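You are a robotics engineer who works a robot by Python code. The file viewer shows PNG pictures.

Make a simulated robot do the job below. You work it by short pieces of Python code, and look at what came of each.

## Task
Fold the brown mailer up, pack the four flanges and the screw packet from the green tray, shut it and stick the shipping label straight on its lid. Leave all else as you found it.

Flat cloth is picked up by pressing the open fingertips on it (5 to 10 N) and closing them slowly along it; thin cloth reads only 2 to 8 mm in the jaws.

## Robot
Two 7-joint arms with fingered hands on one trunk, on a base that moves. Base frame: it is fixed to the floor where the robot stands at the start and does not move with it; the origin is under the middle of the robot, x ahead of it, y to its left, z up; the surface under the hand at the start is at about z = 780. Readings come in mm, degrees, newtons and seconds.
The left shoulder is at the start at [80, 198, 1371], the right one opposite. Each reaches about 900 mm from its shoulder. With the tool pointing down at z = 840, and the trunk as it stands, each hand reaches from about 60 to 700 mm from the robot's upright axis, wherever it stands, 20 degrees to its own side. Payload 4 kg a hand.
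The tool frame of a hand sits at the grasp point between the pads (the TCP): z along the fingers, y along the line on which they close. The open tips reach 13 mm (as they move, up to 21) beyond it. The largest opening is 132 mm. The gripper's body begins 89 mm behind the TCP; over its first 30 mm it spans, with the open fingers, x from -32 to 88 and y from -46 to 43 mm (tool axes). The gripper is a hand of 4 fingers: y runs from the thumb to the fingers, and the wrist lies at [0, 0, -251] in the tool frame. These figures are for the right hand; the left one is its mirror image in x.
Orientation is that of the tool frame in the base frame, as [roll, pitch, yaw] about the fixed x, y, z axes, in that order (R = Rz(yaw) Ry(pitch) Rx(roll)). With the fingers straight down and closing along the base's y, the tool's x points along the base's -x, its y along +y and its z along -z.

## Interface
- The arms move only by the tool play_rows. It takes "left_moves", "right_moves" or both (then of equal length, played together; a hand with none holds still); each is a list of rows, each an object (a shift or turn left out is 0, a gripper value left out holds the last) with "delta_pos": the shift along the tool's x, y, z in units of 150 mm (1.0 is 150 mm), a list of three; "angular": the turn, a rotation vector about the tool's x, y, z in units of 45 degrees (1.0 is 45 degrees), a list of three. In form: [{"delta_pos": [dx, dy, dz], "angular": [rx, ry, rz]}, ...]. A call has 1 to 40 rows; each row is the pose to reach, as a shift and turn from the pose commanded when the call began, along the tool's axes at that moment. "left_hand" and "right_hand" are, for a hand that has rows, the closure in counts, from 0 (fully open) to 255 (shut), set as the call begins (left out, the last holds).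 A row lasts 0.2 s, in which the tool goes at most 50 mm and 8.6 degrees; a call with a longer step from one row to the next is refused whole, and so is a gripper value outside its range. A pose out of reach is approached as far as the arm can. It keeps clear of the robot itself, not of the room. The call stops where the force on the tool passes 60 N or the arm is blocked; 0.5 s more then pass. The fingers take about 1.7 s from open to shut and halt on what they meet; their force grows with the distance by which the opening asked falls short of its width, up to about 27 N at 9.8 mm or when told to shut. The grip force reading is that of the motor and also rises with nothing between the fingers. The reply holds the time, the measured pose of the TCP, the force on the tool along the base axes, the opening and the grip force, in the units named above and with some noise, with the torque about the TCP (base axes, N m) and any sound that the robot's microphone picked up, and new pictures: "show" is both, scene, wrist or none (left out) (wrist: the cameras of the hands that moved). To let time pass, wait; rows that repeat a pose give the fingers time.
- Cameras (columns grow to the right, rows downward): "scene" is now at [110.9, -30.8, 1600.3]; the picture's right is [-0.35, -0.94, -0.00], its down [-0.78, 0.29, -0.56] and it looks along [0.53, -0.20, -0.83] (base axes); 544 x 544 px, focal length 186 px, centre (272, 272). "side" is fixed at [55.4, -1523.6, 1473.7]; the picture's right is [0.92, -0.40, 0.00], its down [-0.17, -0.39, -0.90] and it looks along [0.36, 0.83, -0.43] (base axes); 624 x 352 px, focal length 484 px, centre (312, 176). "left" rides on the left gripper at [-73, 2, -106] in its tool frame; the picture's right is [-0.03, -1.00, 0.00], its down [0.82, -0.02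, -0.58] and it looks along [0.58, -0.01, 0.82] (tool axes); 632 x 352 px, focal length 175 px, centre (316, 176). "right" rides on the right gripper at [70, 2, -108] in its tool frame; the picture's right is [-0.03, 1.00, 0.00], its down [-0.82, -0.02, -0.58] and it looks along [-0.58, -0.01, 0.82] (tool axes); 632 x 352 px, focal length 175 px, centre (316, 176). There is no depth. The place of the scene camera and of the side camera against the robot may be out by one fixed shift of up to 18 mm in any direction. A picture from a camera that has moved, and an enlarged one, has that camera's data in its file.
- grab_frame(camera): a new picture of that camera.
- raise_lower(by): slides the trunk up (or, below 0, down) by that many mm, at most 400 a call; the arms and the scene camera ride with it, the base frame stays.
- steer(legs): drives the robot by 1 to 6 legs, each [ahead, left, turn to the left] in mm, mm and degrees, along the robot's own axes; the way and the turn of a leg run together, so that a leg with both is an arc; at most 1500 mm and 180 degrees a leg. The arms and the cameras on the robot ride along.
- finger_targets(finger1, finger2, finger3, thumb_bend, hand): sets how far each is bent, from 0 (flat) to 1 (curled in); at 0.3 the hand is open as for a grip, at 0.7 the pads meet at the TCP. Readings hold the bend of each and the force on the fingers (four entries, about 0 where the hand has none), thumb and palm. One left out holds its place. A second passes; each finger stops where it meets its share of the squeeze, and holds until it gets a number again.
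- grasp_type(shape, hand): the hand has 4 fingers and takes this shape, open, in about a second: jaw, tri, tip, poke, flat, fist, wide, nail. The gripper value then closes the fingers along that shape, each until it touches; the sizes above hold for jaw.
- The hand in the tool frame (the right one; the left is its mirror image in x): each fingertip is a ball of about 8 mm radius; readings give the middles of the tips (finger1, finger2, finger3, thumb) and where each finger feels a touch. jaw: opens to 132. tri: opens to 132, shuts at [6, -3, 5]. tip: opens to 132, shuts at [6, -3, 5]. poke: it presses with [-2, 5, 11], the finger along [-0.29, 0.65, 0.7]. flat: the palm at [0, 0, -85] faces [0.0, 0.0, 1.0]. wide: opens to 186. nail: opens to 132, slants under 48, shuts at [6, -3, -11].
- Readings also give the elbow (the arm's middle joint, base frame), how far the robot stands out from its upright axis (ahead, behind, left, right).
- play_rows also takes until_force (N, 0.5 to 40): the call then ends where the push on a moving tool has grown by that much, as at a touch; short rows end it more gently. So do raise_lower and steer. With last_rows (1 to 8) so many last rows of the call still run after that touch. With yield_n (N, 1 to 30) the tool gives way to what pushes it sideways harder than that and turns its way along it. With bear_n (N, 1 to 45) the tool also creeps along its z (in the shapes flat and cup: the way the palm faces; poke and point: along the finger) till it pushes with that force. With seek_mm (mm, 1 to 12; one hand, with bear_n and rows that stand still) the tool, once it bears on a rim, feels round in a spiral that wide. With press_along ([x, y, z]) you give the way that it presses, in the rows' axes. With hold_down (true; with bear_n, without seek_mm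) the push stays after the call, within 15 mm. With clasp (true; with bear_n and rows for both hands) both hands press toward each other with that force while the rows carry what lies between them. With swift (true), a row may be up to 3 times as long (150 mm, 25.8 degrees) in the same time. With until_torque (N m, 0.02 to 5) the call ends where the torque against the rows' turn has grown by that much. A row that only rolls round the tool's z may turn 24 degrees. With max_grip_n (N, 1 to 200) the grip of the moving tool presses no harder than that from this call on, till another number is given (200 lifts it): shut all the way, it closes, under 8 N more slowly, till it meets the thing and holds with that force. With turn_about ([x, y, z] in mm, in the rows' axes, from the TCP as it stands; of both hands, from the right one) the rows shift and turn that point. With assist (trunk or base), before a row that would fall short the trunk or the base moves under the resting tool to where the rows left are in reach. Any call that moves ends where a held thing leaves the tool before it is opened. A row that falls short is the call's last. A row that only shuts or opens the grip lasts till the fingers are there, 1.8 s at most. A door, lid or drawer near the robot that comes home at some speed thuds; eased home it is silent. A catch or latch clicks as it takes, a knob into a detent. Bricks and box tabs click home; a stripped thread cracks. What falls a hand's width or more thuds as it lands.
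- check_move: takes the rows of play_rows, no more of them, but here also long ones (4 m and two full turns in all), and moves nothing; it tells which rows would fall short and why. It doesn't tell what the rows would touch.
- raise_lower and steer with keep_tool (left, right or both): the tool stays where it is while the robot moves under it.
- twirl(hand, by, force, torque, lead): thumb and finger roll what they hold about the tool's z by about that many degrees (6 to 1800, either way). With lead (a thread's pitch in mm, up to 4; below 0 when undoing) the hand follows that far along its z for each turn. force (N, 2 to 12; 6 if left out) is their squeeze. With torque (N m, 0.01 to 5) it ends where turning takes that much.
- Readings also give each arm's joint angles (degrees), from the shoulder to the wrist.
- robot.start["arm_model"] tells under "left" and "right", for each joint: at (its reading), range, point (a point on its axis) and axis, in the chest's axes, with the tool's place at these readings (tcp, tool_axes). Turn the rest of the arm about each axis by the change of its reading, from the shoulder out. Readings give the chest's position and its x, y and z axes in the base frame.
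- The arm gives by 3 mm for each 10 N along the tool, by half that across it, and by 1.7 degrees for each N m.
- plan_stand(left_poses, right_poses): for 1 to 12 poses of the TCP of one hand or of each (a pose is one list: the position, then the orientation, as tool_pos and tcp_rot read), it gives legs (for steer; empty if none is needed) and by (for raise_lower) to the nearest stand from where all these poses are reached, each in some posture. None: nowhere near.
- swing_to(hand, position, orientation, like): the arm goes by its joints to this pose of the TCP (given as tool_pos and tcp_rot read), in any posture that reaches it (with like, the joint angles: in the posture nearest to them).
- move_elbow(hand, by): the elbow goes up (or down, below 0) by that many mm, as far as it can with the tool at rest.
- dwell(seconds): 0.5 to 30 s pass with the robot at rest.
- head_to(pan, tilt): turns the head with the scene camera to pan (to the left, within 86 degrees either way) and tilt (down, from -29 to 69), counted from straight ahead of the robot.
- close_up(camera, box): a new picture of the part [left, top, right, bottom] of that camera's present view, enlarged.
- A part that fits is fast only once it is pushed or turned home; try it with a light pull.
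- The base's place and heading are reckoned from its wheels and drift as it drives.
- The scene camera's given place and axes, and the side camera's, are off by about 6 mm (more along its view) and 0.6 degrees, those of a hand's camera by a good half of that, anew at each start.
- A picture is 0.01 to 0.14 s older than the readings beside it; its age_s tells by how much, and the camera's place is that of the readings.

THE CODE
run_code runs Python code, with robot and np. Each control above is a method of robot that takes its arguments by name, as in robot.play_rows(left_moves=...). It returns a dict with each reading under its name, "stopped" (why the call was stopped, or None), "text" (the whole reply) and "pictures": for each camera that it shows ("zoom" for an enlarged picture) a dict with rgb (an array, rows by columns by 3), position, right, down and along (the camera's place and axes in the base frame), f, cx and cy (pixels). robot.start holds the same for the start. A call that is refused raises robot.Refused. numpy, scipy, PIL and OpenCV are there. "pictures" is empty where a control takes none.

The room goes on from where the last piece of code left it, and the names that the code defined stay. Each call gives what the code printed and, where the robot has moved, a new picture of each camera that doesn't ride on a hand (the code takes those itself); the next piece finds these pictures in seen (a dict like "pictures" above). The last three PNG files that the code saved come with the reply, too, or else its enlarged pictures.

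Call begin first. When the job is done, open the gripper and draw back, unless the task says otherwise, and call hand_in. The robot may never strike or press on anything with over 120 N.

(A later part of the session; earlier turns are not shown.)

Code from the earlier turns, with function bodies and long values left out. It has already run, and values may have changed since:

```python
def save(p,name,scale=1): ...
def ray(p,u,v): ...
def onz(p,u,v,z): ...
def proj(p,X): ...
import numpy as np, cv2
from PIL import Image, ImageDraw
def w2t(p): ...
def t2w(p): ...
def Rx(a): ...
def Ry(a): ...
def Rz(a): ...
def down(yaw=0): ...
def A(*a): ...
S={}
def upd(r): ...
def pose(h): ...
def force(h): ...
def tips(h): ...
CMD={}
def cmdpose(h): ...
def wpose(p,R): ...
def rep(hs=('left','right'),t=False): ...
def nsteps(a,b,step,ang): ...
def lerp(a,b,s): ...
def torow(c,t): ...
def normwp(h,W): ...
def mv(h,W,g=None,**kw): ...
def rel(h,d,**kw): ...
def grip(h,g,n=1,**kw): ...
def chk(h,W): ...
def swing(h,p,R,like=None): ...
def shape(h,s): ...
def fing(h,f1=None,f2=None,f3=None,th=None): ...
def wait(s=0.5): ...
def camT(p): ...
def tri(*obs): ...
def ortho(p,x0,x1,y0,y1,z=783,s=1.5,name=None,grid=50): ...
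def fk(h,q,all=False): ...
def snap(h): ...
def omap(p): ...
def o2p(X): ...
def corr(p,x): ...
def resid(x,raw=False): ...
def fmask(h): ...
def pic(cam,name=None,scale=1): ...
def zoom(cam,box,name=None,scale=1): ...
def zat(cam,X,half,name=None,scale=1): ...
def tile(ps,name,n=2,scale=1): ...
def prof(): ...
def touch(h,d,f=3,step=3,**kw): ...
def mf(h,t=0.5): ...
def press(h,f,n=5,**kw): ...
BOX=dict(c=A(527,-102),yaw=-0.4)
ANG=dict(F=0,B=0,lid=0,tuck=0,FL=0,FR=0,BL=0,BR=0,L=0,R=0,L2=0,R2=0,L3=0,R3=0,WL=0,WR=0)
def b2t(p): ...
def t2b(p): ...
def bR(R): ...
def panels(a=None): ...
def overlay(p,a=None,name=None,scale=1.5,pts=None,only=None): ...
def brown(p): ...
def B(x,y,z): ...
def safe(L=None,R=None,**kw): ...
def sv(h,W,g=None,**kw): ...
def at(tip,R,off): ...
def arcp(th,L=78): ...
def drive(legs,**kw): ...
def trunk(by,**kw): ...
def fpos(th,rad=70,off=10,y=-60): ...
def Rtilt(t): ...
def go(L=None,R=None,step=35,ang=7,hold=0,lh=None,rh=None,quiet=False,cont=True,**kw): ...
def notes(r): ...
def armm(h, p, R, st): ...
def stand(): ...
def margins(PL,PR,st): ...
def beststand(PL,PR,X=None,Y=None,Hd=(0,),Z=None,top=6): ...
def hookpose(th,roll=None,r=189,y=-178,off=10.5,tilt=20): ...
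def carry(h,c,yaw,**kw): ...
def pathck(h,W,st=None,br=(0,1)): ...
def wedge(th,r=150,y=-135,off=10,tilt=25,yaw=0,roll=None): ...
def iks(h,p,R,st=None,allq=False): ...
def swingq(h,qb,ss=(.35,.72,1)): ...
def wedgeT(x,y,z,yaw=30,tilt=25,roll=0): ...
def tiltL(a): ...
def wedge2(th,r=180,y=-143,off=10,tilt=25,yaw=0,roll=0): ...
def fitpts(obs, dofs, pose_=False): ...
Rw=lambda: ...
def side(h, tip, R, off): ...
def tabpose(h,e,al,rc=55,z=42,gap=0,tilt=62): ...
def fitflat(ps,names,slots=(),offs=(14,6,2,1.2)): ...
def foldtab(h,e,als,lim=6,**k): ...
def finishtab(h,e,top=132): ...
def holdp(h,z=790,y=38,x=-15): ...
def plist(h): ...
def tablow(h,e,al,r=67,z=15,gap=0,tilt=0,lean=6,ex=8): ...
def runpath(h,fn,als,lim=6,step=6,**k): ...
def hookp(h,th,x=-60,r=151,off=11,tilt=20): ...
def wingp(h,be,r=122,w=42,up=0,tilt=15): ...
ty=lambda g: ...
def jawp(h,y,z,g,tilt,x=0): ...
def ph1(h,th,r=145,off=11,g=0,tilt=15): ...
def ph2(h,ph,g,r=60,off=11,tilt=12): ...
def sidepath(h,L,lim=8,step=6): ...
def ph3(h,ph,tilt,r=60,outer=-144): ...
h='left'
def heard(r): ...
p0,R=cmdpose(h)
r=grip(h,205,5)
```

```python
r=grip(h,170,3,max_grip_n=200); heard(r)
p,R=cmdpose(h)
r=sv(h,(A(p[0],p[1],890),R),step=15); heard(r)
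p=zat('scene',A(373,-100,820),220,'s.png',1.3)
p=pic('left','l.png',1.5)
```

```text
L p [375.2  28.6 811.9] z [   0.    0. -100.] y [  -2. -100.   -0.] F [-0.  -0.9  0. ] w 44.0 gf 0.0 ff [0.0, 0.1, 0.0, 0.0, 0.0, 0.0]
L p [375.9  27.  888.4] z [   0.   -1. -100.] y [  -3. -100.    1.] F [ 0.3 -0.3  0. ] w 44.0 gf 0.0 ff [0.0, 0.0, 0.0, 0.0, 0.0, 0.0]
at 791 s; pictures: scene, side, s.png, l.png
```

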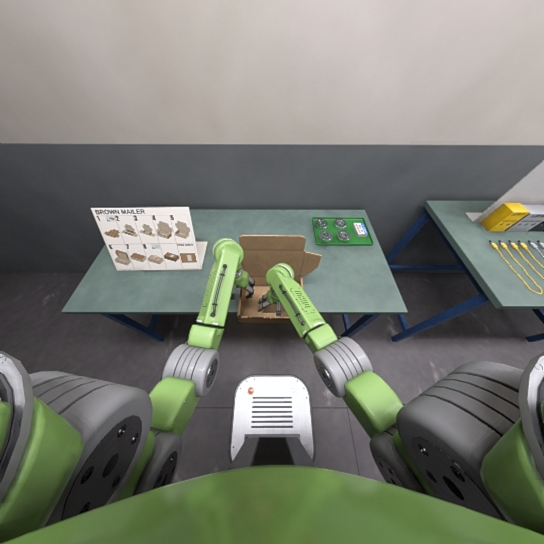

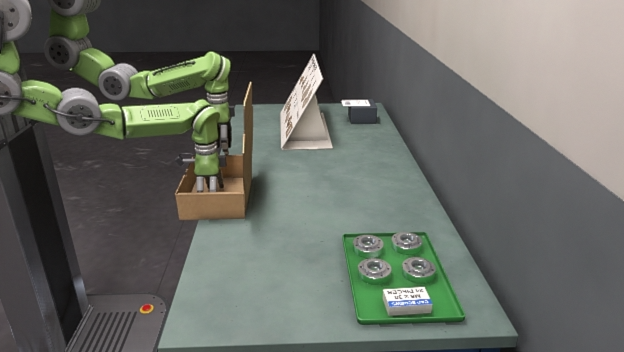

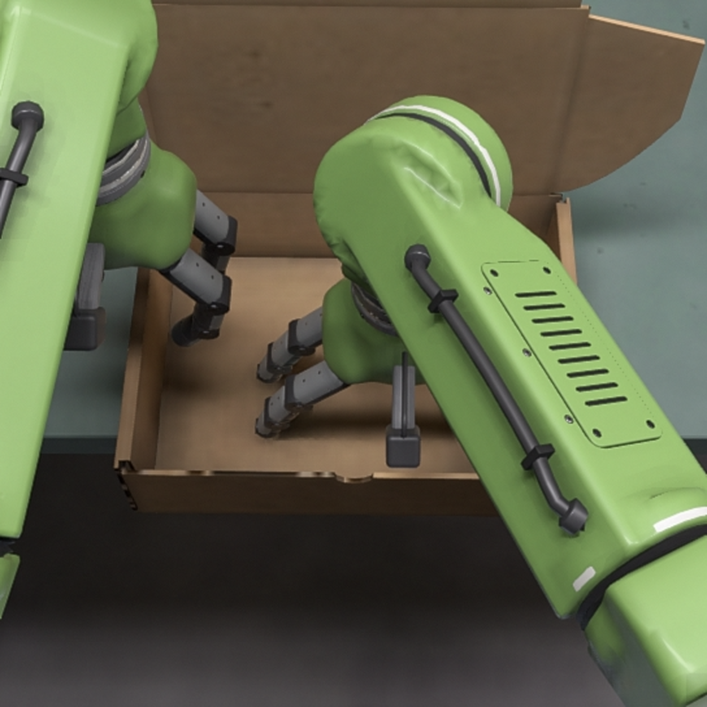

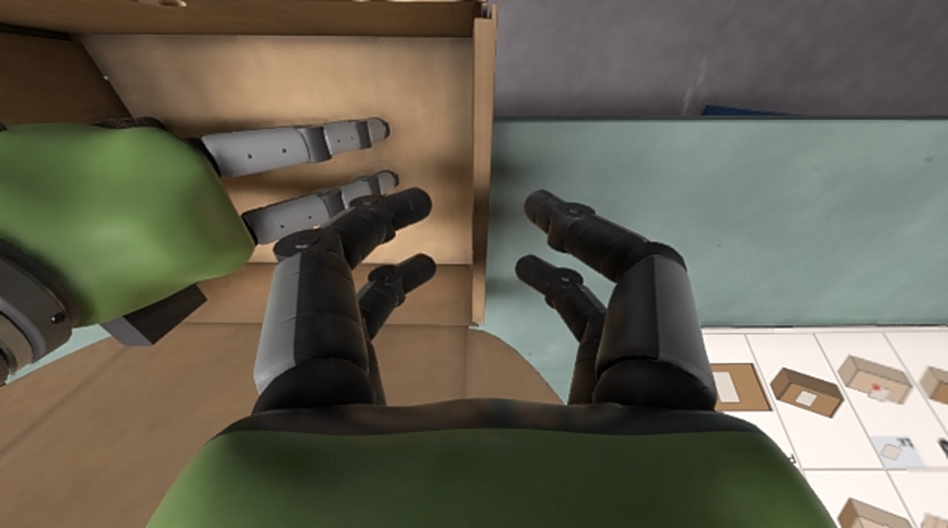

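```python
p,R=cmdpose('left')
sv('left',[(A(340,60,900),R),(A(300,200,900),Rz(10)@R),(A(170,340,900),Rz(45)@R)])
print(S['left_joint angles'],w2t(S['left_elbow']))
press('right',8,n=6)
p,R=pose('right'); print(p)
r=go(R=(p+A(150,-15,0),Rz(1.3)@cmdpose('right')[1]),step=10,bear_n=8)
p=zat('scene',A(500,-110,820),240,'s.png',1.3)
```

```text
>> STOPPED: stopped in row 12 (left hand): the arm was blocked (arm near the robot's body); the commanded pose is now the 
L p [240.5 264.3 896.7] z [   1.   -1. -100.] y [ 42. -91.   2.] F [0.1 0.  0.5] w 44.3 gf 0.1 ff [0.0, 0.0, 0.1, 0.0, 0.0, 0.2]
Traceback (most recent call last):
  File "code94", line 2, in <module>
    sv('left',[(A(340,60,900),R),(A(300,200,900),Rz(10)@R),(A(170,340,900),Rz(45)@R)])
    ~~^^^^^^^^^^^^^^^^^^^^^^^^^^^^^^^^^^^^^^^^^^^^^^^^^^^^^^^^^^^^^^^^^^^^^^^^^^^^^^^^
  File "code21", line 13, in sv
    def sv(h,W,g=None,**kw): return safe(L=W,lh=g,**kw) if h=='left' else safe(R=W,rh=g,**kw)
                                    ~~~~^^^^^^^^^^^^^^^
  File "code21", line 11, in safe
    if r['stopped'] and 'until_force' not in kw and 'held thing' not in r['stopped']: raise RuntimeError('stopped')
                                                                                      ^^^^^^^^^^^^^^^^^^^^^^^^^^^^^
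RuntimeError: stopped
at 794 s; pictures: scene, side
```

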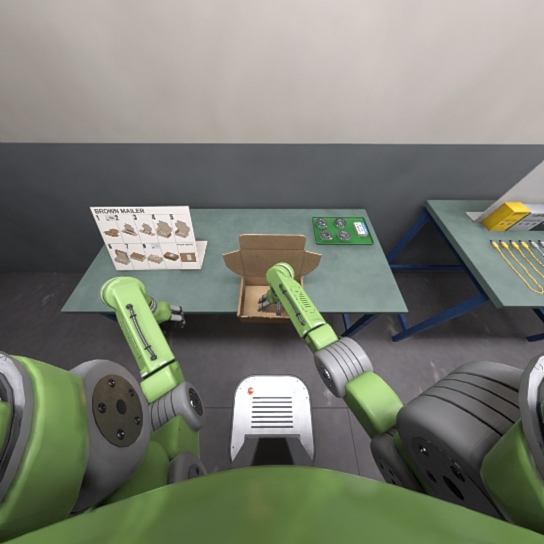

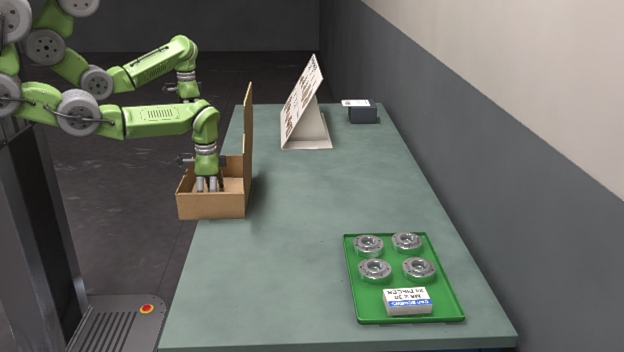

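```python
print(S['left_joint angles'],w2t(S['left_elbow']))
r=upd(robot.move_elbow(hand='left',by=120)); notes(r); CMD['left']=None
print(S['left_joint angles'],w2t(S['left_elbow']), pose('left')[0], pose('right')[0], force('right'))
press('right',8,n=6)
p,R=pose('right'); print(p)
r=go(R=(p+A(150,-15,0),Rz(1.3)@cmdpose('right')[1]),step=10,bear_n=8)
p=zat('scene',A(500,-110,820),240,'s.png',1.3)
```

```text
[34.2, -41.1, 71.5, 78.3, 54.9, -140.3, -44.9] [  -9.5   98.2 1083.6]
  >> left hand out of reach, approached as far as the arm can: row 1
[34.4, -41.0, 71.5, 78.4, 55.0, -140.3, -45.1] [  -9.5   98.2 1083.6] [240.8 266.1 897.7] [ 355.3 -128.7  790. ] [-0.6 -0.1 22.5]
R p [ 355.5 -127.2  791.9] z [   1.    0. -100.] y [  1. 100.   0.] F [0.9 1.2 8. ] w 146.9 gf 4.8 ff [2.8, 2.9, 1.3, 0.1, 1.7, 0.0]
[ 355.5 -127.2  791.9]
R p [ 502.5 -145.4  790.9] z [   0.   -1. -100.] y [ -1. 100.  -1.] F [-0.5  0.1  4.8] w 149.1 gf 2.6 ff [2.0, 0.7, 0.1, 0.1, 1.9, 0.0]
at 800 s; pictures: scene, side, s.png
```

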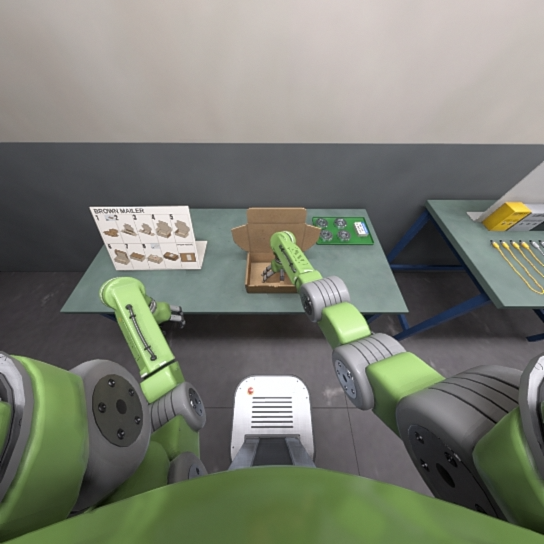

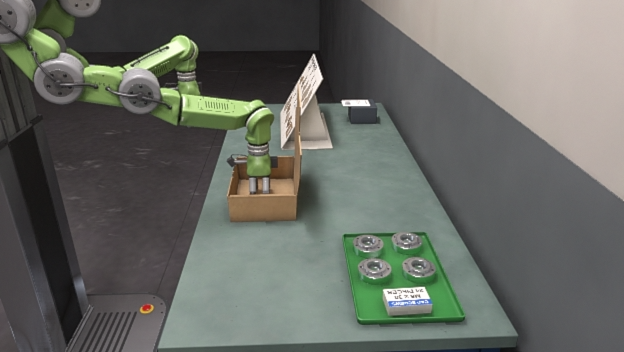

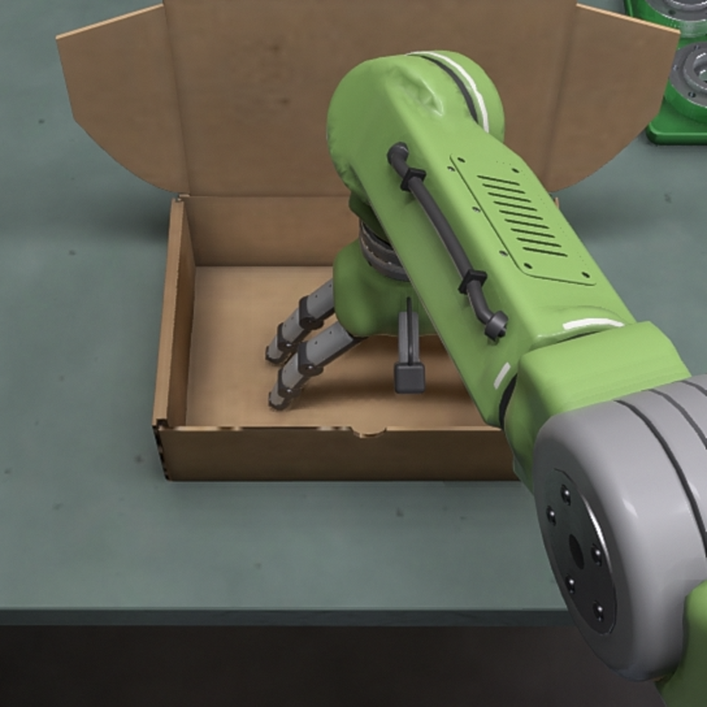

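```python
p,R=cmdpose('right')
sv('right',[(A(p[0]-5,p[1],810),R),(A(p[0]-5,p[1],905),R)],step=20)
shape('right','jaw')
sv('right',[(A(440,-400,905),R)])
print(S['right_joint angles'],w2t(S['right_elbow']))
st0=stand(); print(st0)
for P,yw in ((A(240,330,900),215),(A(150,430,900),235),(A(60,480,900),250),(A(0,500,900),260)):
    print(P,iks('left',P,down(yw)))
p=zat('scene',A(520,-120,860),260,'s.png',1.5)
```

```text
R p [ 498.1 -145.7  904.5] z [   0.   -1. -100.] y [ -1. 100.  -1.] F [0.1 0.  0.2] w 144.4 gf 0.1 ff [0.0, 0.1, 0.0, 0.0, 0.0, 0.0]
R p [ 441.1 -401.6  905. ] z [   0.   -1. -100.] y [ -1. 100.  -1.] F [1.3 0.5 0.8] w 132.0 gf 0.1 ff [0.0, 0.0, 0.0, 0.0, 0.1, 0.1]
[12.5, -5.0, 75.2, 28.4, 41.7, -121.9, -61.0] [ 138.  -335.1 1145.6]
[ -92.1 -103.1    0.1 1334.8]
[240. 330. 900.] [(np.float64(14.728950430116242), array([ 42.6, -36.2,  79.3,  62.9, 129.9, 134.5,  32.2])), (np.float64(14.730243425018159), array([  42.6,  -36.2,   79.3,   62.9,   50. , -134.5,  -47.7]))]
[150. 430. 900.] [(np.float64(14.75167291994299), array([ 63.8, -28.4,  76.3,  58.1, 129.9, 134.5,  31.1])), (np.float64(14.752965914844907), array([  63.8,  -28.4,   76.3,   58.1,   50. , -134.5,  -48.9]))]
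[ 60. 480. 900.] [(np.float64(16.52050987050012), array([ 79. , -24.8,  78.4,  50.3, 132.3, 131. ,  33.2])), (np.float64(16.521802865402037), array([  79. ,  -24.8,   78.4,   50.3,   47.6, -131. ,  -51.5]))]
[  0. 500. 900.] [(np.float64(16.52802374877143), array([ 88. , -20.6,  76. ,  48.7, 132.3, 130.9,  34.3])), (np.float64(16.52931674367335), array([  88. ,  -20.6,   76. ,   48.7,   47.6, -130.9,  -50.4]))]
at 806 s; pictures: scene, side, s.png
```

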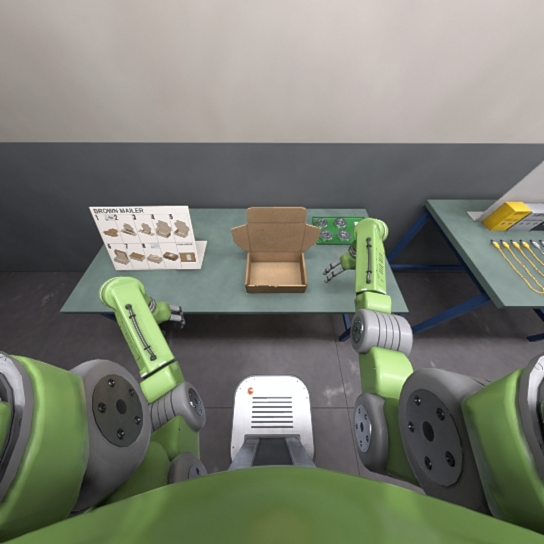

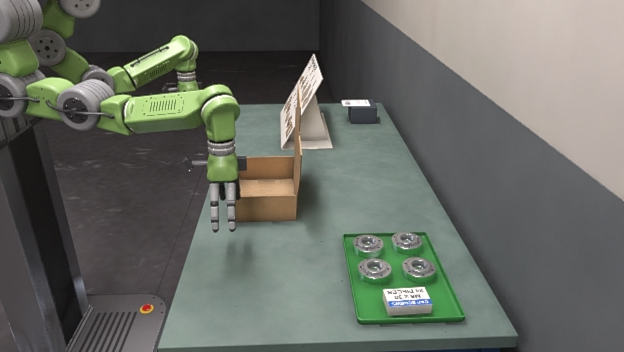

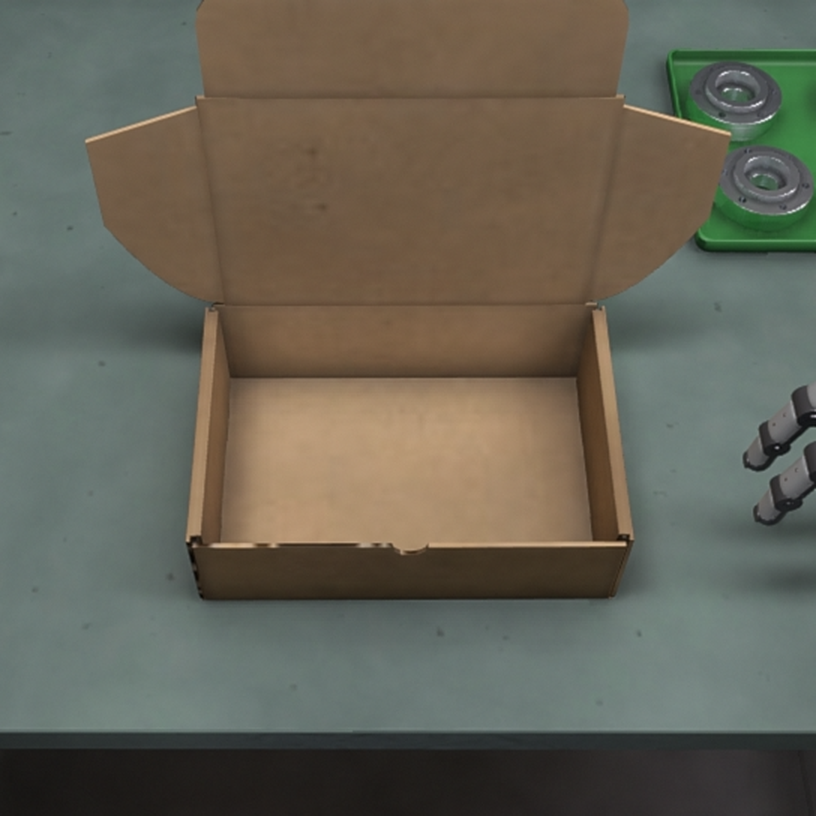

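```python
p,R=cmdpose('left')
sv('left',[(A(280,330,900),down(210)),(A(180,440,900),down(235)),(A(60,500,900),down(250))])
print(S['left_joint angles'],w2t(S['left_elbow']))
pa=zat('scene',A(835,-520,800),200,'s.png',1.5)
pb=zat('side',A(835,-520,800),130,'d.png',1.5)
pc=zat('scene',A(600,450,860),230,'b.png',1.8)
```

```text
L p [ 61.5 500.  900.1] z [   0.   -0. -100.] y [ 94. -35.   0.] F [0.2 0.5 0.6] w 44.3 gf 0.0 ff [0.0, 0.1, 0.0, 0.1, 0.0, 0.0]
[80.0, -15.0, 66.6, 56.2, 52.9, -138.2, -47.4] [   5.3  203.7 1090.1]
at 809 s; pictures: scene, side, s.png, d.png, b.png
```

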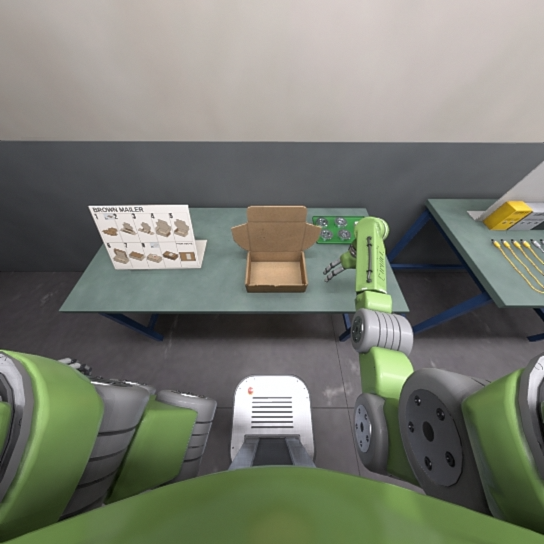

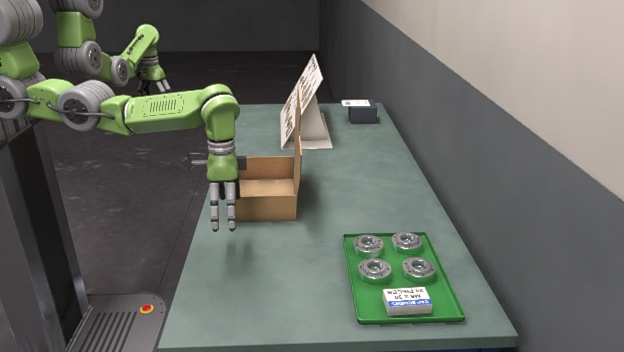

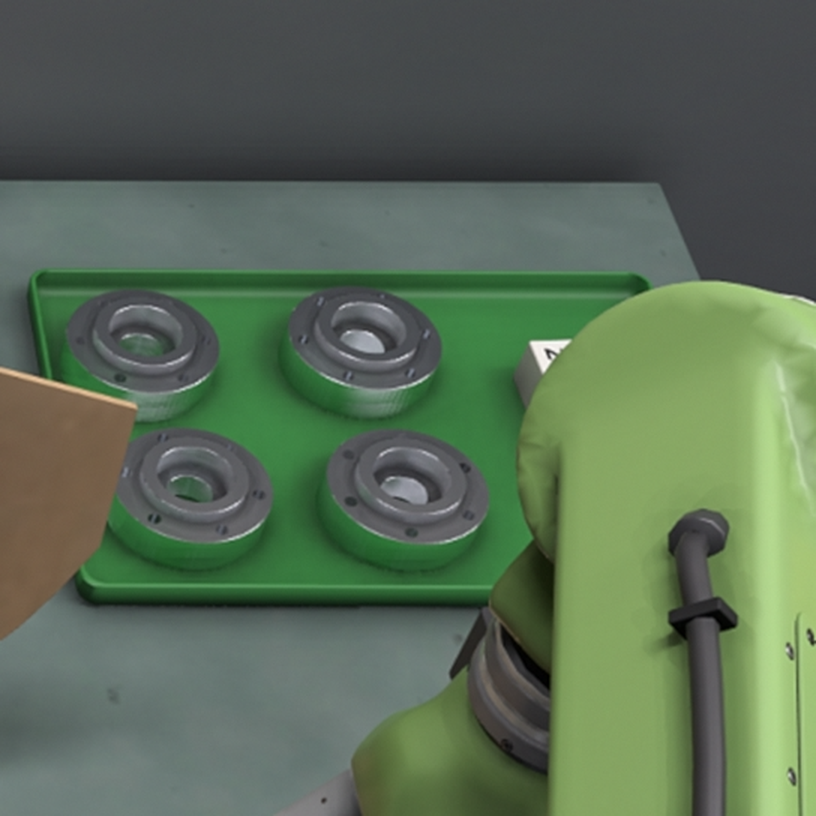

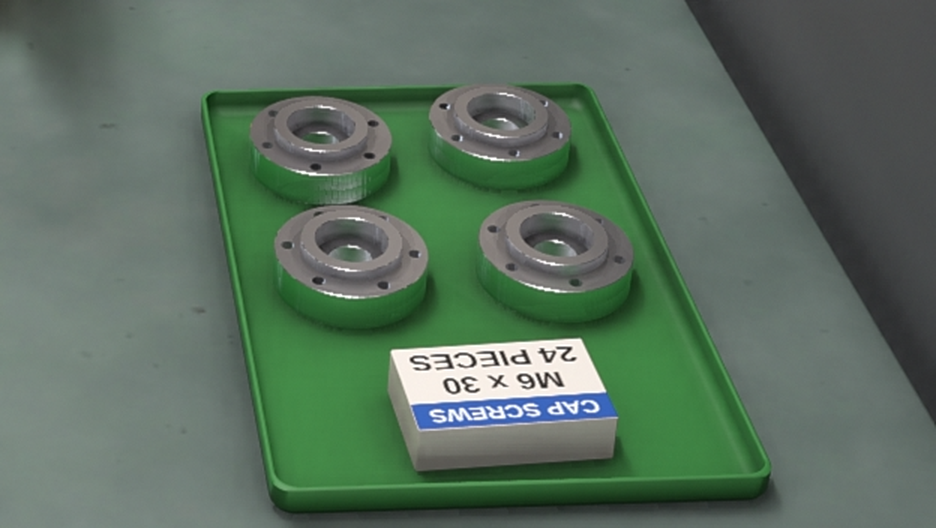

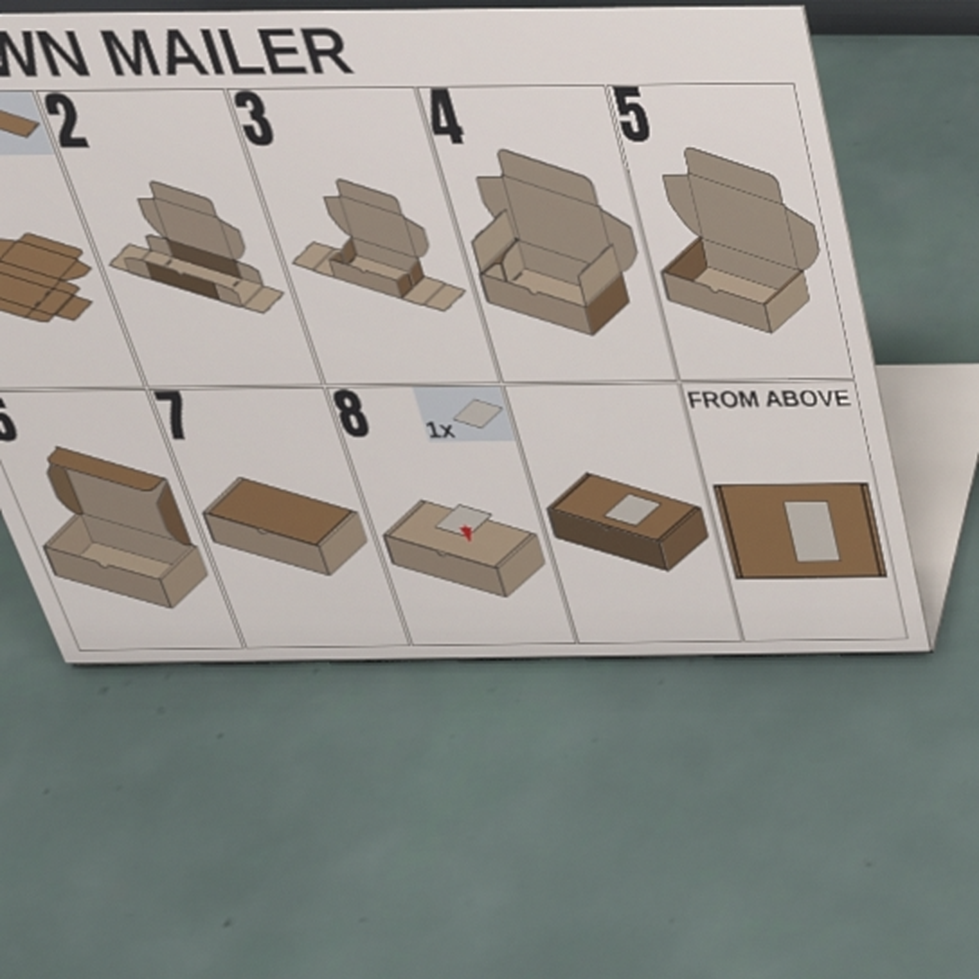

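```python
s=1.5
def T2(a,b): return tri((pa,a[0]/s,a[1]/s),(pb,b[0]/s,b[1]/s))
for n,a,b in (('farL',(146,334),(502,112)),('farR',(368,329),(556,231)),('nearL',(195,473),(321,124)),('nearR',(409,476),(351,237))):
    print(n,T2(a,b))
print('holes',T2((412,532),(287,245)),T2((465,467),(384,285)))
for z in (805,810):
    print(z,[onz(pb,u/s,v/s,z) for u,v in ((274,252),(428,252),(390,350),(582,338),(617,417),(419,430))])
print([onz(pb,u/s,v/s,783) for u,v in ((416,470),(612,458))])
print([onz(pb,u/s,v/s,792) for u,v in ((201,95),(590,85),(771,478),(272,490))])
tile([ortho(pa,700,980,-720,-330,z=806,s=2),ortho(pb,700,980,-720,-330,z=806,s=2)],'o.png') if False else None
ortho(pa,700,980,-720,-330,z=806,s=2.4,name='o1.png');ortho(pb,700,980,-720,-330,z=806,s=2.4,name='o2.png')
```

```text
farL [ 878.2 -397.9  807.6]
farR [ 879.6 -508.   809.6]
nearL [ 779.  -405.8  809.4]
nearR [ 777.7 -506.4  809.3]
holes [ 746.9 -503.1  803.5] [ 789.1 -537.5  803.6]
805 [array([ 738.9, -510.9,  805. ]), array([ 814.9, -514.8,  805. ]), array([ 782.4, -587.7,  805. ]), array([ 873.7, -583.8,  805. ]), array([ 875. , -638.5,  805. ]), array([ 785.2, -642.4,  805. ])]
810 [array([ 737.8, -517.6,  810. ]), array([ 813.2, -521.4,  810. ]), array([ 780.9, -593.8,  810. ]), array([ 871.5, -589.8,  810. ]), array([ 872.8, -644.2,  810. ]), array([ 783.7, -648.1,  810. ])]
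[array([ 785.2, -643.4,  783. ]), array([ 874.7, -640.2,  783. ])]
[array([ 720.8, -348.1,  792. ]), array([ 941.7, -348.9,  792. ]), array([ 937.1, -666.2,  792. ]), array([ 717.6, -662.4,  792. ])]
at 809 s; pictures: o1.png, o2.png
```

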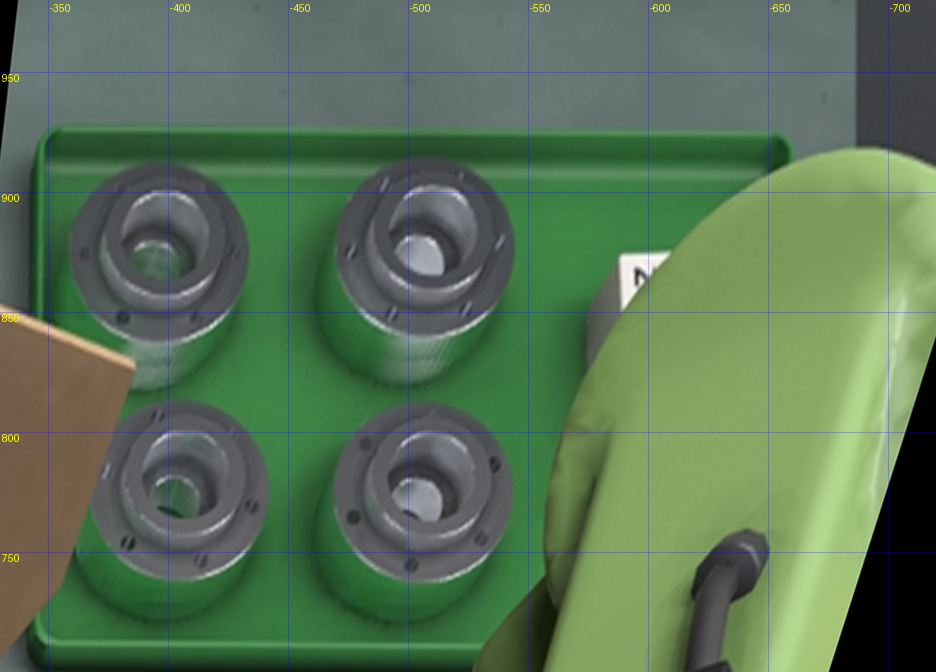

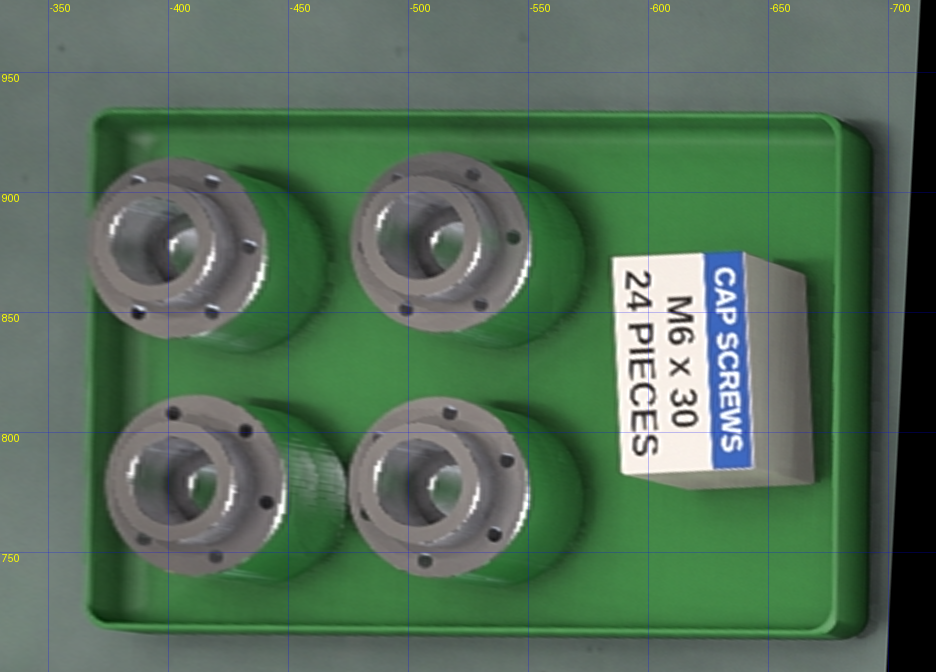

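```python
p=pic('scene'); 
print('leg foot',onz(p,343,338,0),onz(p,160,339,0),'base front',[onz(p,272,376,z) for z in (100,200,300)], [onz(p,313,420,z) for z in (200,)])
zoom('scene',[220,270,460,470],'z.png',1.5)
print(S['stands out'])
def tl(yaw,t): return down(yaw)@Ry(t)
print(tl(0,10)[:,2], tl(0,-10)[:,2])
for st in ([100,-230,0,1300],[130,-230,0,1335],[80,-250,0,1250]):
    print(st)
    pathck('right',[(A(879,-509,800),tl(0,-10)),(A(879,-509,900),tl(0,-10)),(A(878,-398,800),tl(90,-10)),(A(878,-398,800),tl(-90,-10)),(A(829,-613,800),down(90)),(A(829,-613,800),down(-90)),(A(482,-65,910),down(0)),(A(482,-135,910),down(0)),(A(520,-204,910),down(90)),(A(520,-204,910),down(-90))],st=A(*st),br=(1,))
```

```text
leg foot [ 411.1 -678.8    0. ] [407.1 801.5   0. ] base front [array([ 135.3, -101.6,  100. ]), array([ 127.9, -101.3,  200. ]), array([ 120.5, -101.1,  300. ])] [array([ -93.4, -335.3,  200. ])]
[591.0, 275.0, 664.0, 382.0]
[-0.2  0.  -1. ] [ 0.2  0.  -1. ]
[100, -230, 0, 1300]
[ 879. -509.  800.]  -40 [  7  69 -12  19  23 -78 -76]
[ 879. -509.  900.]  -21 [  7  77 -12  20  27 -88 -72]
[ 878. -398.  800.]  -64 [   1   71  -12   18   37  -91 -157]
[ 878. -398.  800.]  -66 [ -6  71 -12  17  17 -92  36]
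[ 829. -613.  800.]  -49 [  16   70  -12   18   27  -91 -169]
[ 829. -613.  800.]  -49 [ 16  70 -12  18  27 -91  11]
[482. -65. 910.]   10 [ -50    2   61   46   56 -142   16]
[ 482. -135.  910.]   10 [ -44  -15   77   48   56 -142    9]
[ 520. -204.  910.]   10 [ -33  -19   80   50   56 -142  -91]
[ 520. -204.  910.]   10 [ -33  -19   80   50   56 -142   89]
[130, -230, 0, 1335]
[ 879. -509.  800.]  -31 [  7  66 -12  19  22 -73 -78]
[ 879. -509.  900.]   -8 [  7  74 -12  19  25 -83 -74]
[ 878. -398.  800.]  -54 [   1   66  -12   20   36  -89 -158]
[ 878. -398.  800.]  -56 [ -6  66 -12  20  16 -90  35]
[ 829. -613.  800.]  -40 [  17   67  -12   17   25  -86 -172]
[ 829. -613.  800.]  -40 [ 17  67 -12  17  25 -86   8]
[482. -65. 910.]    6 [ -53    7   36   71   63 -151   26]
[ 482. -135.  910.]    7 [ -47  -14   60   67   59 -146   16]
[ 520. -204.  910.]   12 [ -36  -25   74   59   53 -138  -92]
[ 520. -204.  910.]   12 [ -36  -25   74   59   53 -138   88]
[80, -250, 0, 1250]
[ 879. -509.  800.]  -41 [  5  73 -12  19  25 -83 -72]
[ 879. -509.  900.]  -26 [  5  81 -12  19  29 -93 -67]
[ 878. -398.  800.]  -66 [   0   75  -12   17   39  -96 -152]
[ 878. -398.  800.]  -70 [  -7   74  -12   21   21 -100   40]
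[ 829. -613.  800.]  -47 [  14   74  -12   18   29  -96 -165]
[ 829. -613.  800.]  -47 [ 14  74 -12  18  29 -96  15]
[482. -65. 910.]   13 [ -50    9   78   19   50 -135   10]
[ 482. -135.  910.]    8 [ -44   -7   83   35   59 -146   13]
[ 520. -204.  910.]    7 [ -34  -11   87   36   59 -146  -87]
[ 520. -204.  910.]    7 [ -34  -11   87   36   59 -146   93]
at 809 s; pictures: z.png
```

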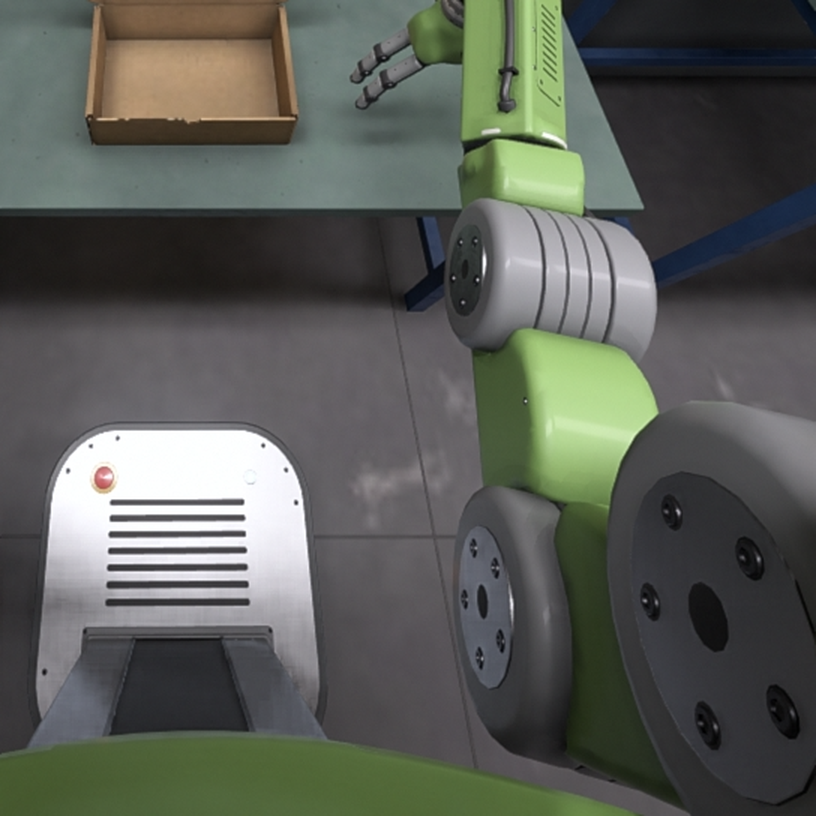

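```python
for st in ([120,-330,30,1320],[130,-330,35,1320],[140,-350,30,1335]):
    print(st)
    pathck('right',[(A(879,-509,800),tl(0,10)),(A(879,-509,900),tl(0,10)),(A(878,-398,800),tl(90,10)),(A(878,-398,800),tl(-90,10)),(A(829,-613,800),down(90)),(A(829,-613,800),down(-90)),(A(482,-65,910),down(0)),(A(482,-135,910),down(0)),(A(560,-65,910),tl(0,10)),(A(520,-204,910),down(90)),(A(520,-204,910),down(-90)),(A(520,-380,910),down(0))],st=A(*st),br=(1,))
print(robot.start['arm_model']['right'])
```

```text
[120, -330, 30, 1320]
[ 879. -509.  800.]  -31 [  34   66  -12   20   31 -101  -63]
[ 879. -509.  900.]   -9 [  34   74  -12   20   36 -112  -58]
[ 878. -398.  800.]   -8 [  20   66  -12   18   16  -88 -141]
[ 878. -398.  800.]   -3 [ 28  65 -12  19  35 -86  23]
[ 829. -613.  800.]    6 [  46   39   18   25   30  -99 -165]
[ 829. -613.  800.]   11 [ 46  39  26  14  28 -93  12]
[482. -65. 910.]   16 [ -34  -11   78   37   48 -131   21]
[ 482. -135.  910.]   12 [ -29  -28   81   55   53 -138   22]
[560. -65. 910.]   16 [ -21   10   67   22   56 -131   11]
[ 520. -204.  910.]   10 [ -18  -35   80   65   56 -142  -77]
[ 520. -204.  910.]   10 [ -18  -35   80   65   56 -142  103]
[ 520. -380.  910.]    6 [  11  -56   75   93   59 -147  -12]
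[130, -330, 35, 1320]
[ 879. -509.  800.]  -19 [ 41  67 -12  17  29 -99 -65]
[ 879. -509.  900.]    3 [  41   64    7   11   36 -112  -59]
[ 878. -398.  800.]    5 [  26   52   12    8   15  -88 -142]
[ 878. -398.  800.]    8 [ 35  44  19  13  37 -91  25]
[ 829. -613.  800.]    6 [  53   32   22   32   33 -104 -165]
[ 829. -613.  800.]   16 [ 53  30  32  20  30 -99  12]
[482. -65. 910.]   14 [ -30  -17   78   45   50 -135   25]
[ 482. -135.  910.]   10 [ -26  -32   79   63   56 -142   26]
[560. -65. 910.]   16 [ -17    1   76   21   56 -131   11]
[ 520. -204.  910.]   10 [ -14  -42   82   70   56 -142  -76]
[ 520. -204.  910.]   10 [ -14  -42   82   70   56 -142  104]
[ 520. -380.  910.]    2 [  18  -53   63  106   68 -157   -5]
[140, -350, 30, 1335]
[ 879. -509.  800.]  -22 [ 33  65 -12  20  30 -99 -62]
[ 879. -509.  900.]    1 [  33   66    1   13   35 -110  -57]
[ 878. -398.  800.]   -3 [  18   64  -12   18   15  -86 -139]
[ 878. -398.  800.]    3 [ 26  53   9   8  34 -83  24]
[ 829. -613.  800.]    9 [  44   29   24   30   31 -101 -163]
[ 829. -613.  800.]   16 [ 44  28  33  18  29 -96  15]
[482. -65. 910.]   17 [ -37   -8   73   36   46 -128   23]
[ 482. -135.  910.]   14 [ -33  -25   78   53   50 -135   23]
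[560. -65. 910.]   18 [ -24   11   64   21   54 -127   11]
[ 520. -204.  910.]   12 [ -22  -34   78   64   53 -138  -75]
[ 520. -204.  910.]   12 [ -22  -34   78   64   53 -138  105]
[ 520. -380.  910.]    7 [   5  -53   67   99   59 -147   -6]
{'at': [66.87, -43.16, 71.31, 85.07, 118.81, 149.23, -38.06], 'range': [[-107.0, 107.0], [-66.0, 124.0], [-26.0, 95.0], [2.0, 147.0], [-164.0, 164.0], [-164.0, 164.0], [-172.0, 172.0]], 'point': [[78.6, -196.4, 100.4], [78.7, -196.5, 0.4], [33.7, -90.9, -122.3], [77.4, -193.1, -253.2], [118.2, -288.7, -247.7], [193.1, -464.0, -165.8], [193.1, -464.0, -235.8]], 'axis': [[0.0009, -0.0008, -1.0], [-0.9196, -0.3927, -0.0006], [-0.9196, -0.3927, -0.0006], [-0.9196, -0.3927, -0.0006], [0.3606, -0.8449, 0.3952], [0.6822, -0.5343, -0.4991], [0.0009, -0.0009, -1.0]], 'slides': [False, False, False, False, False, False, False], 'tcp': [193.3, -464.2, -417.1], 'tool_axes': [[-1.0, 0.0, -0.0009], [0.0, 1.0, -0.0009], [0.0009, -0.0009, -1.0]]}
at 809 s; pictures: none, as the robot has not moved
```

```python
def goto(X,Y,hd=0,**kw):
    s=stand(); d=Rz(-s[2])@A(X-s[0],Y-s[1],0)
    return drive([[float(d[0]),float(d[1]),float(hd-s[2])]],**kw)
BOX['c']=A(520,-120); BOX['yaw']=0; ANG.update(L2=90,L3=90,F=90,B=90,lid=-2)
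p=zat('scene',A(520,-120,860),260); overlay(p,name='ov.png',scale=1.5)
goto(185,-300)
print(stand())
pathck('right',[(A(879,-509,800),tl(0,10)),(A(879,-509,900),tl(0,10)),(A(878,-398,800),tl(90,10)),(A(878,-398,800),tl(-90,10)),(A(829,-613,800),down(90)),(A(829,-613,800),down(-90))],st=A(185,-300,0,1280),br=(1,))
```

```text
robot [ 186.  -299.7] -20.4
[ 183.8 -299.2    0.  1330. ]
[ 879. -509.  800.]  -34 [   1   70  -12   20   34 -107  -57]
[ 879. -509.  900.]  -16 [   1   78  -12   20   40 -118  -51]
[ 878. -398.  800.]  -16 [ -13   70  -12   18   18  -94 -137]
[ 878. -398.  800.]   -8 [ -5  69 -12  19  37 -90  29]
[ 829. -613.  800.]   11 [  12   40   26   18   31 -101 -160]
[ 829. -613.  800.]   12 [  12   40   26   18   31 -101   20]
at 812 s; pictures: scene, side, ov.png
```

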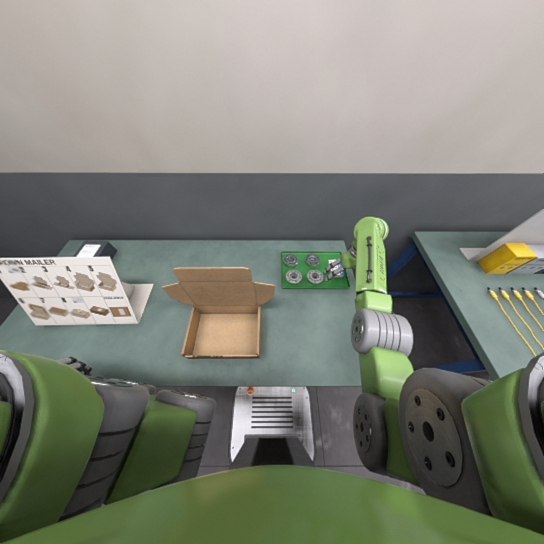

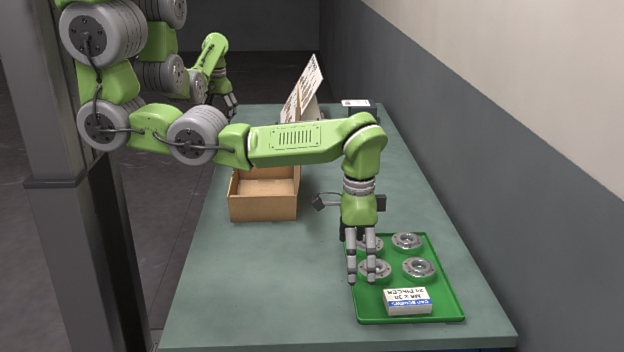

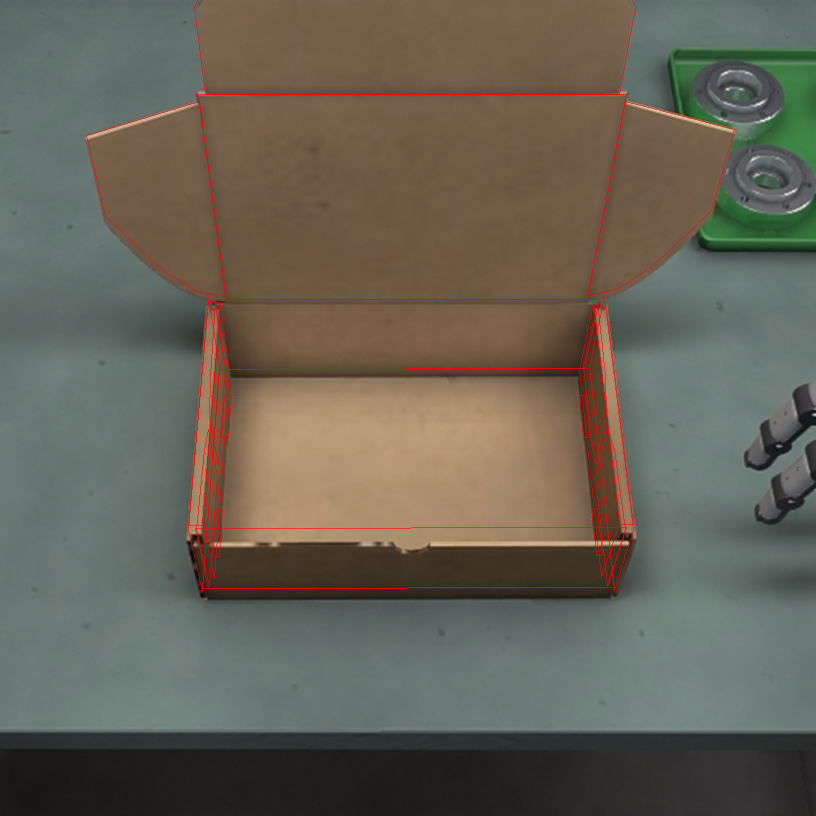

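```python
def tl(yaw,t): return down(yaw)@Ry(-t)   # +t: fingers point away from the camera side
for st in ([185,-300,0,1330],[185,-300,0,1280],[120,-330,30,1320]):
    print(st)
    pathck('right',[(A(879,-509,800),tl(0,10)),(A(879,-509,880),tl(0,10)),(A(878,-398,800),tl(90,10)),(A(878,-398,800),tl(-90,10)),(A(878,-398,800),Ry(-10)@down(-90)),(A(878,-398,800),tl(45,10)),(A(779,-406,800),down(0)),(A(829,-613,800),down(90)),(A(829,-613,800),down(-90))],st=A(*st),br=(1,))
pa=zat('scene',A(830,-500,800),180,'s.png',1.5)
FL={'farL':A(878,-398),'farR':A(879,-509),'nearL':A(779,-406),'nearR':A(777.5,-507)}
def circ(p,name,scale=1.5,cs=None,z0=783,extra=None):
    im=Image.fromarray(p['rgb']); im=im.resize((int(im.width*scale),int(im.height*scale)),Image.LANCZOS); d=ImageDraw.Draw(im,'RGBA')
    t=np.linspace(0,2*np.pi,49)
    for c in (cs if cs is not None else FL.values()):
        for r,z in ((37.5,z0+20),(25,z0+26.5)):
            uv=[tuple(proj(p,A(c[0]+r*np.cos(a),c[1]+r*np.sin(a),z))*scale) for a in t]; d.line(uv,fill=(255,0,0,170),width=1)
    for q in (extra or []):
        uv=[tuple(proj(p,x)*scale) for x in q]; d.line(uv+uv[:1],fill=(255,0,0,170),width=1)
    im.save(name)
circ(pa,'s.png')
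```

```text
[185, -300, 0, 1330]
[ 879. -509.  800.]    5 [  1  49  14   9  21 -73 -71]
[ 879. -509.  880.]   16 [  1  35  32  22  29 -96 -62]
[ 878. -398.  800.]  -20 [  -5   65  -12   19   35  -85 -154]
[ 878. -398.  800.]  -29 [-13  66 -12  18  16 -89  42]
[ 878. -398.  800.]    1 [-10  58   2  11  18 -71  30]
[ 878. -398.  800.]   -3 [  -7   65  -12   17   28  -73 -111]
[ 779. -406.  800.]   21 [ -10   21   38   25   31 -101  -49]
[ 829. -613.  800.]    3 [  12   54    9    7   24  -83 -168]
[ 829. -613.  800.]    3 [ 12  54   9   7  24 -83  12]
[185, -300, 0, 1280]
[ 879. -509.  800.]   14 [  1  38  29  17  26 -88 -65]
[ 879. -509.  880.]   20 [   1   34   37   27   34 -107  -57]
[ 878. -398.  800.]   -8 [  -5   69  -12   19   37  -90 -151]
[ 878. -398.  800.]  -16 [-13  70 -12  18  18 -94  43]
[ 878. -398.  800.]   12 [-10  42  25  14  23 -86  35]
[ 878. -398.  800.]    8 [  -7   48   20   13   32  -86 -105]
[ 779. -406.  800.]   25 [ -10   18   45   29   37 -112  -43]
[ 829. -613.  800.]   11 [  12   40   26   18   31 -101 -160]
[ 829. -613.  800.]   12 [  12   40   26   18   31 -101   20]
[120, -330, 30, 1320]
[ 879. -509.  800.]   14 [ 35  33  31  17  25 -83 -71]
[ 879. -509.  880.]   23 [  35   26   42   26   32 -101  -64]
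[ 878. -398.  800.]   -3 [  28   65  -12   19   35  -86 -157]
[ 878. -398.  800.]   -8 [ 20  66 -12  18  16 -88  39]
[ 878. -398.  800.]   14 [ 23  33  30  17  23 -83  31]
[ 878. -398.  800.]   11 [  27   38   25   15   31  -84 -109]
[ 779. -406.  800.]   27 [  24   10   48   30   34 -107  -50]
[ 829. -613.  800.]    6 [  46   39   18   25   30  -99 -165]
[ 829. -613.  800.]   11 [ 46  39  26  14  28 -93  12]
at 812 s; pictures: s.png
```

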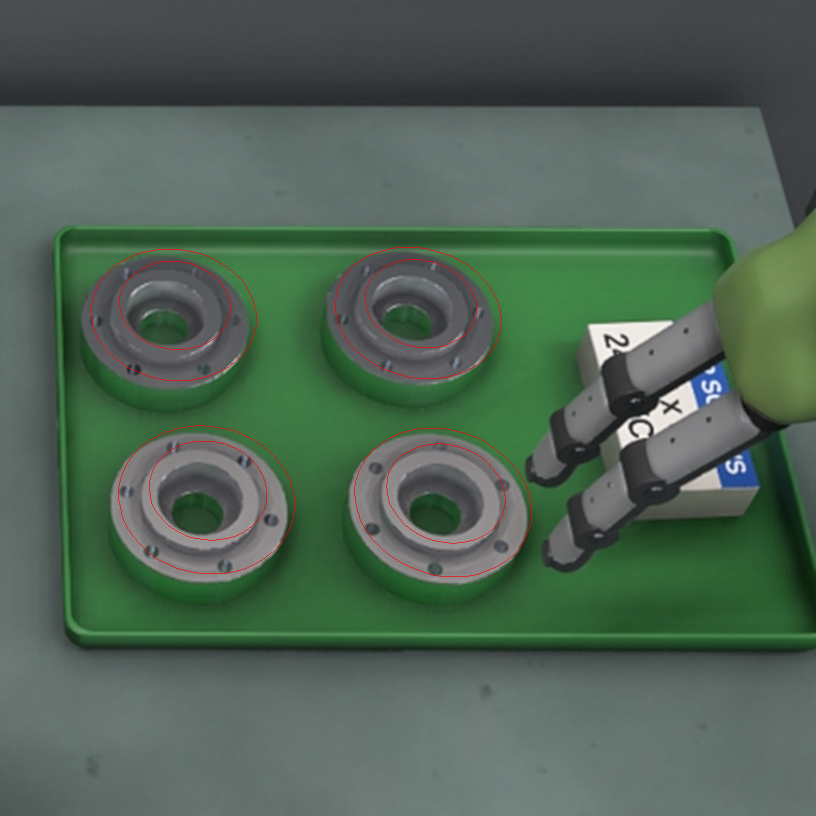

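```python
trunk(-50,keep_tool='right')
for k in FL: FL[k]=FL[k]+A(-3,3)
h='right'
sv(h,[(A(*FL['farR'],862)+A(-10,0,0),tl(0,10))],g=100)
wait(.5)
pw=zat('right',A(*FL['farR'],803),110); circ(pw,'w.png')
pb=zat('side',A(835,-520,800),130); circ(pb,'d.png')
print(tips(h), S['right_fingertips'], pose('left')[0])
```

```text
chest [ 183.8 -299.  1286.4]
R p [ 868.  -506.2  861.4] z [ 17.   0. -99.] y [ -0. 100.   0.] F [-0.2  0.6 -0.6] w 80.5 gf 0.0 ff [0.0, 0.1, 0.0, 0.0, 0.0, 0.0]
[[ 850.4 -458.6  853.6]
 [ 886.7 -458.7  860.1]
 [ 886.7 -554.4  858.5]
 [ 850.9 -555.2  852.5]] [[18.6, 47.7, 5.2], [-18.3, 47.6, 5.0], [-17.9, -48.1, 6.2], [18.4, -48.9, 6.0]] [336.1 303.5 849.4]
at 817 s; pictures: scene, side, w.png, d.png
```

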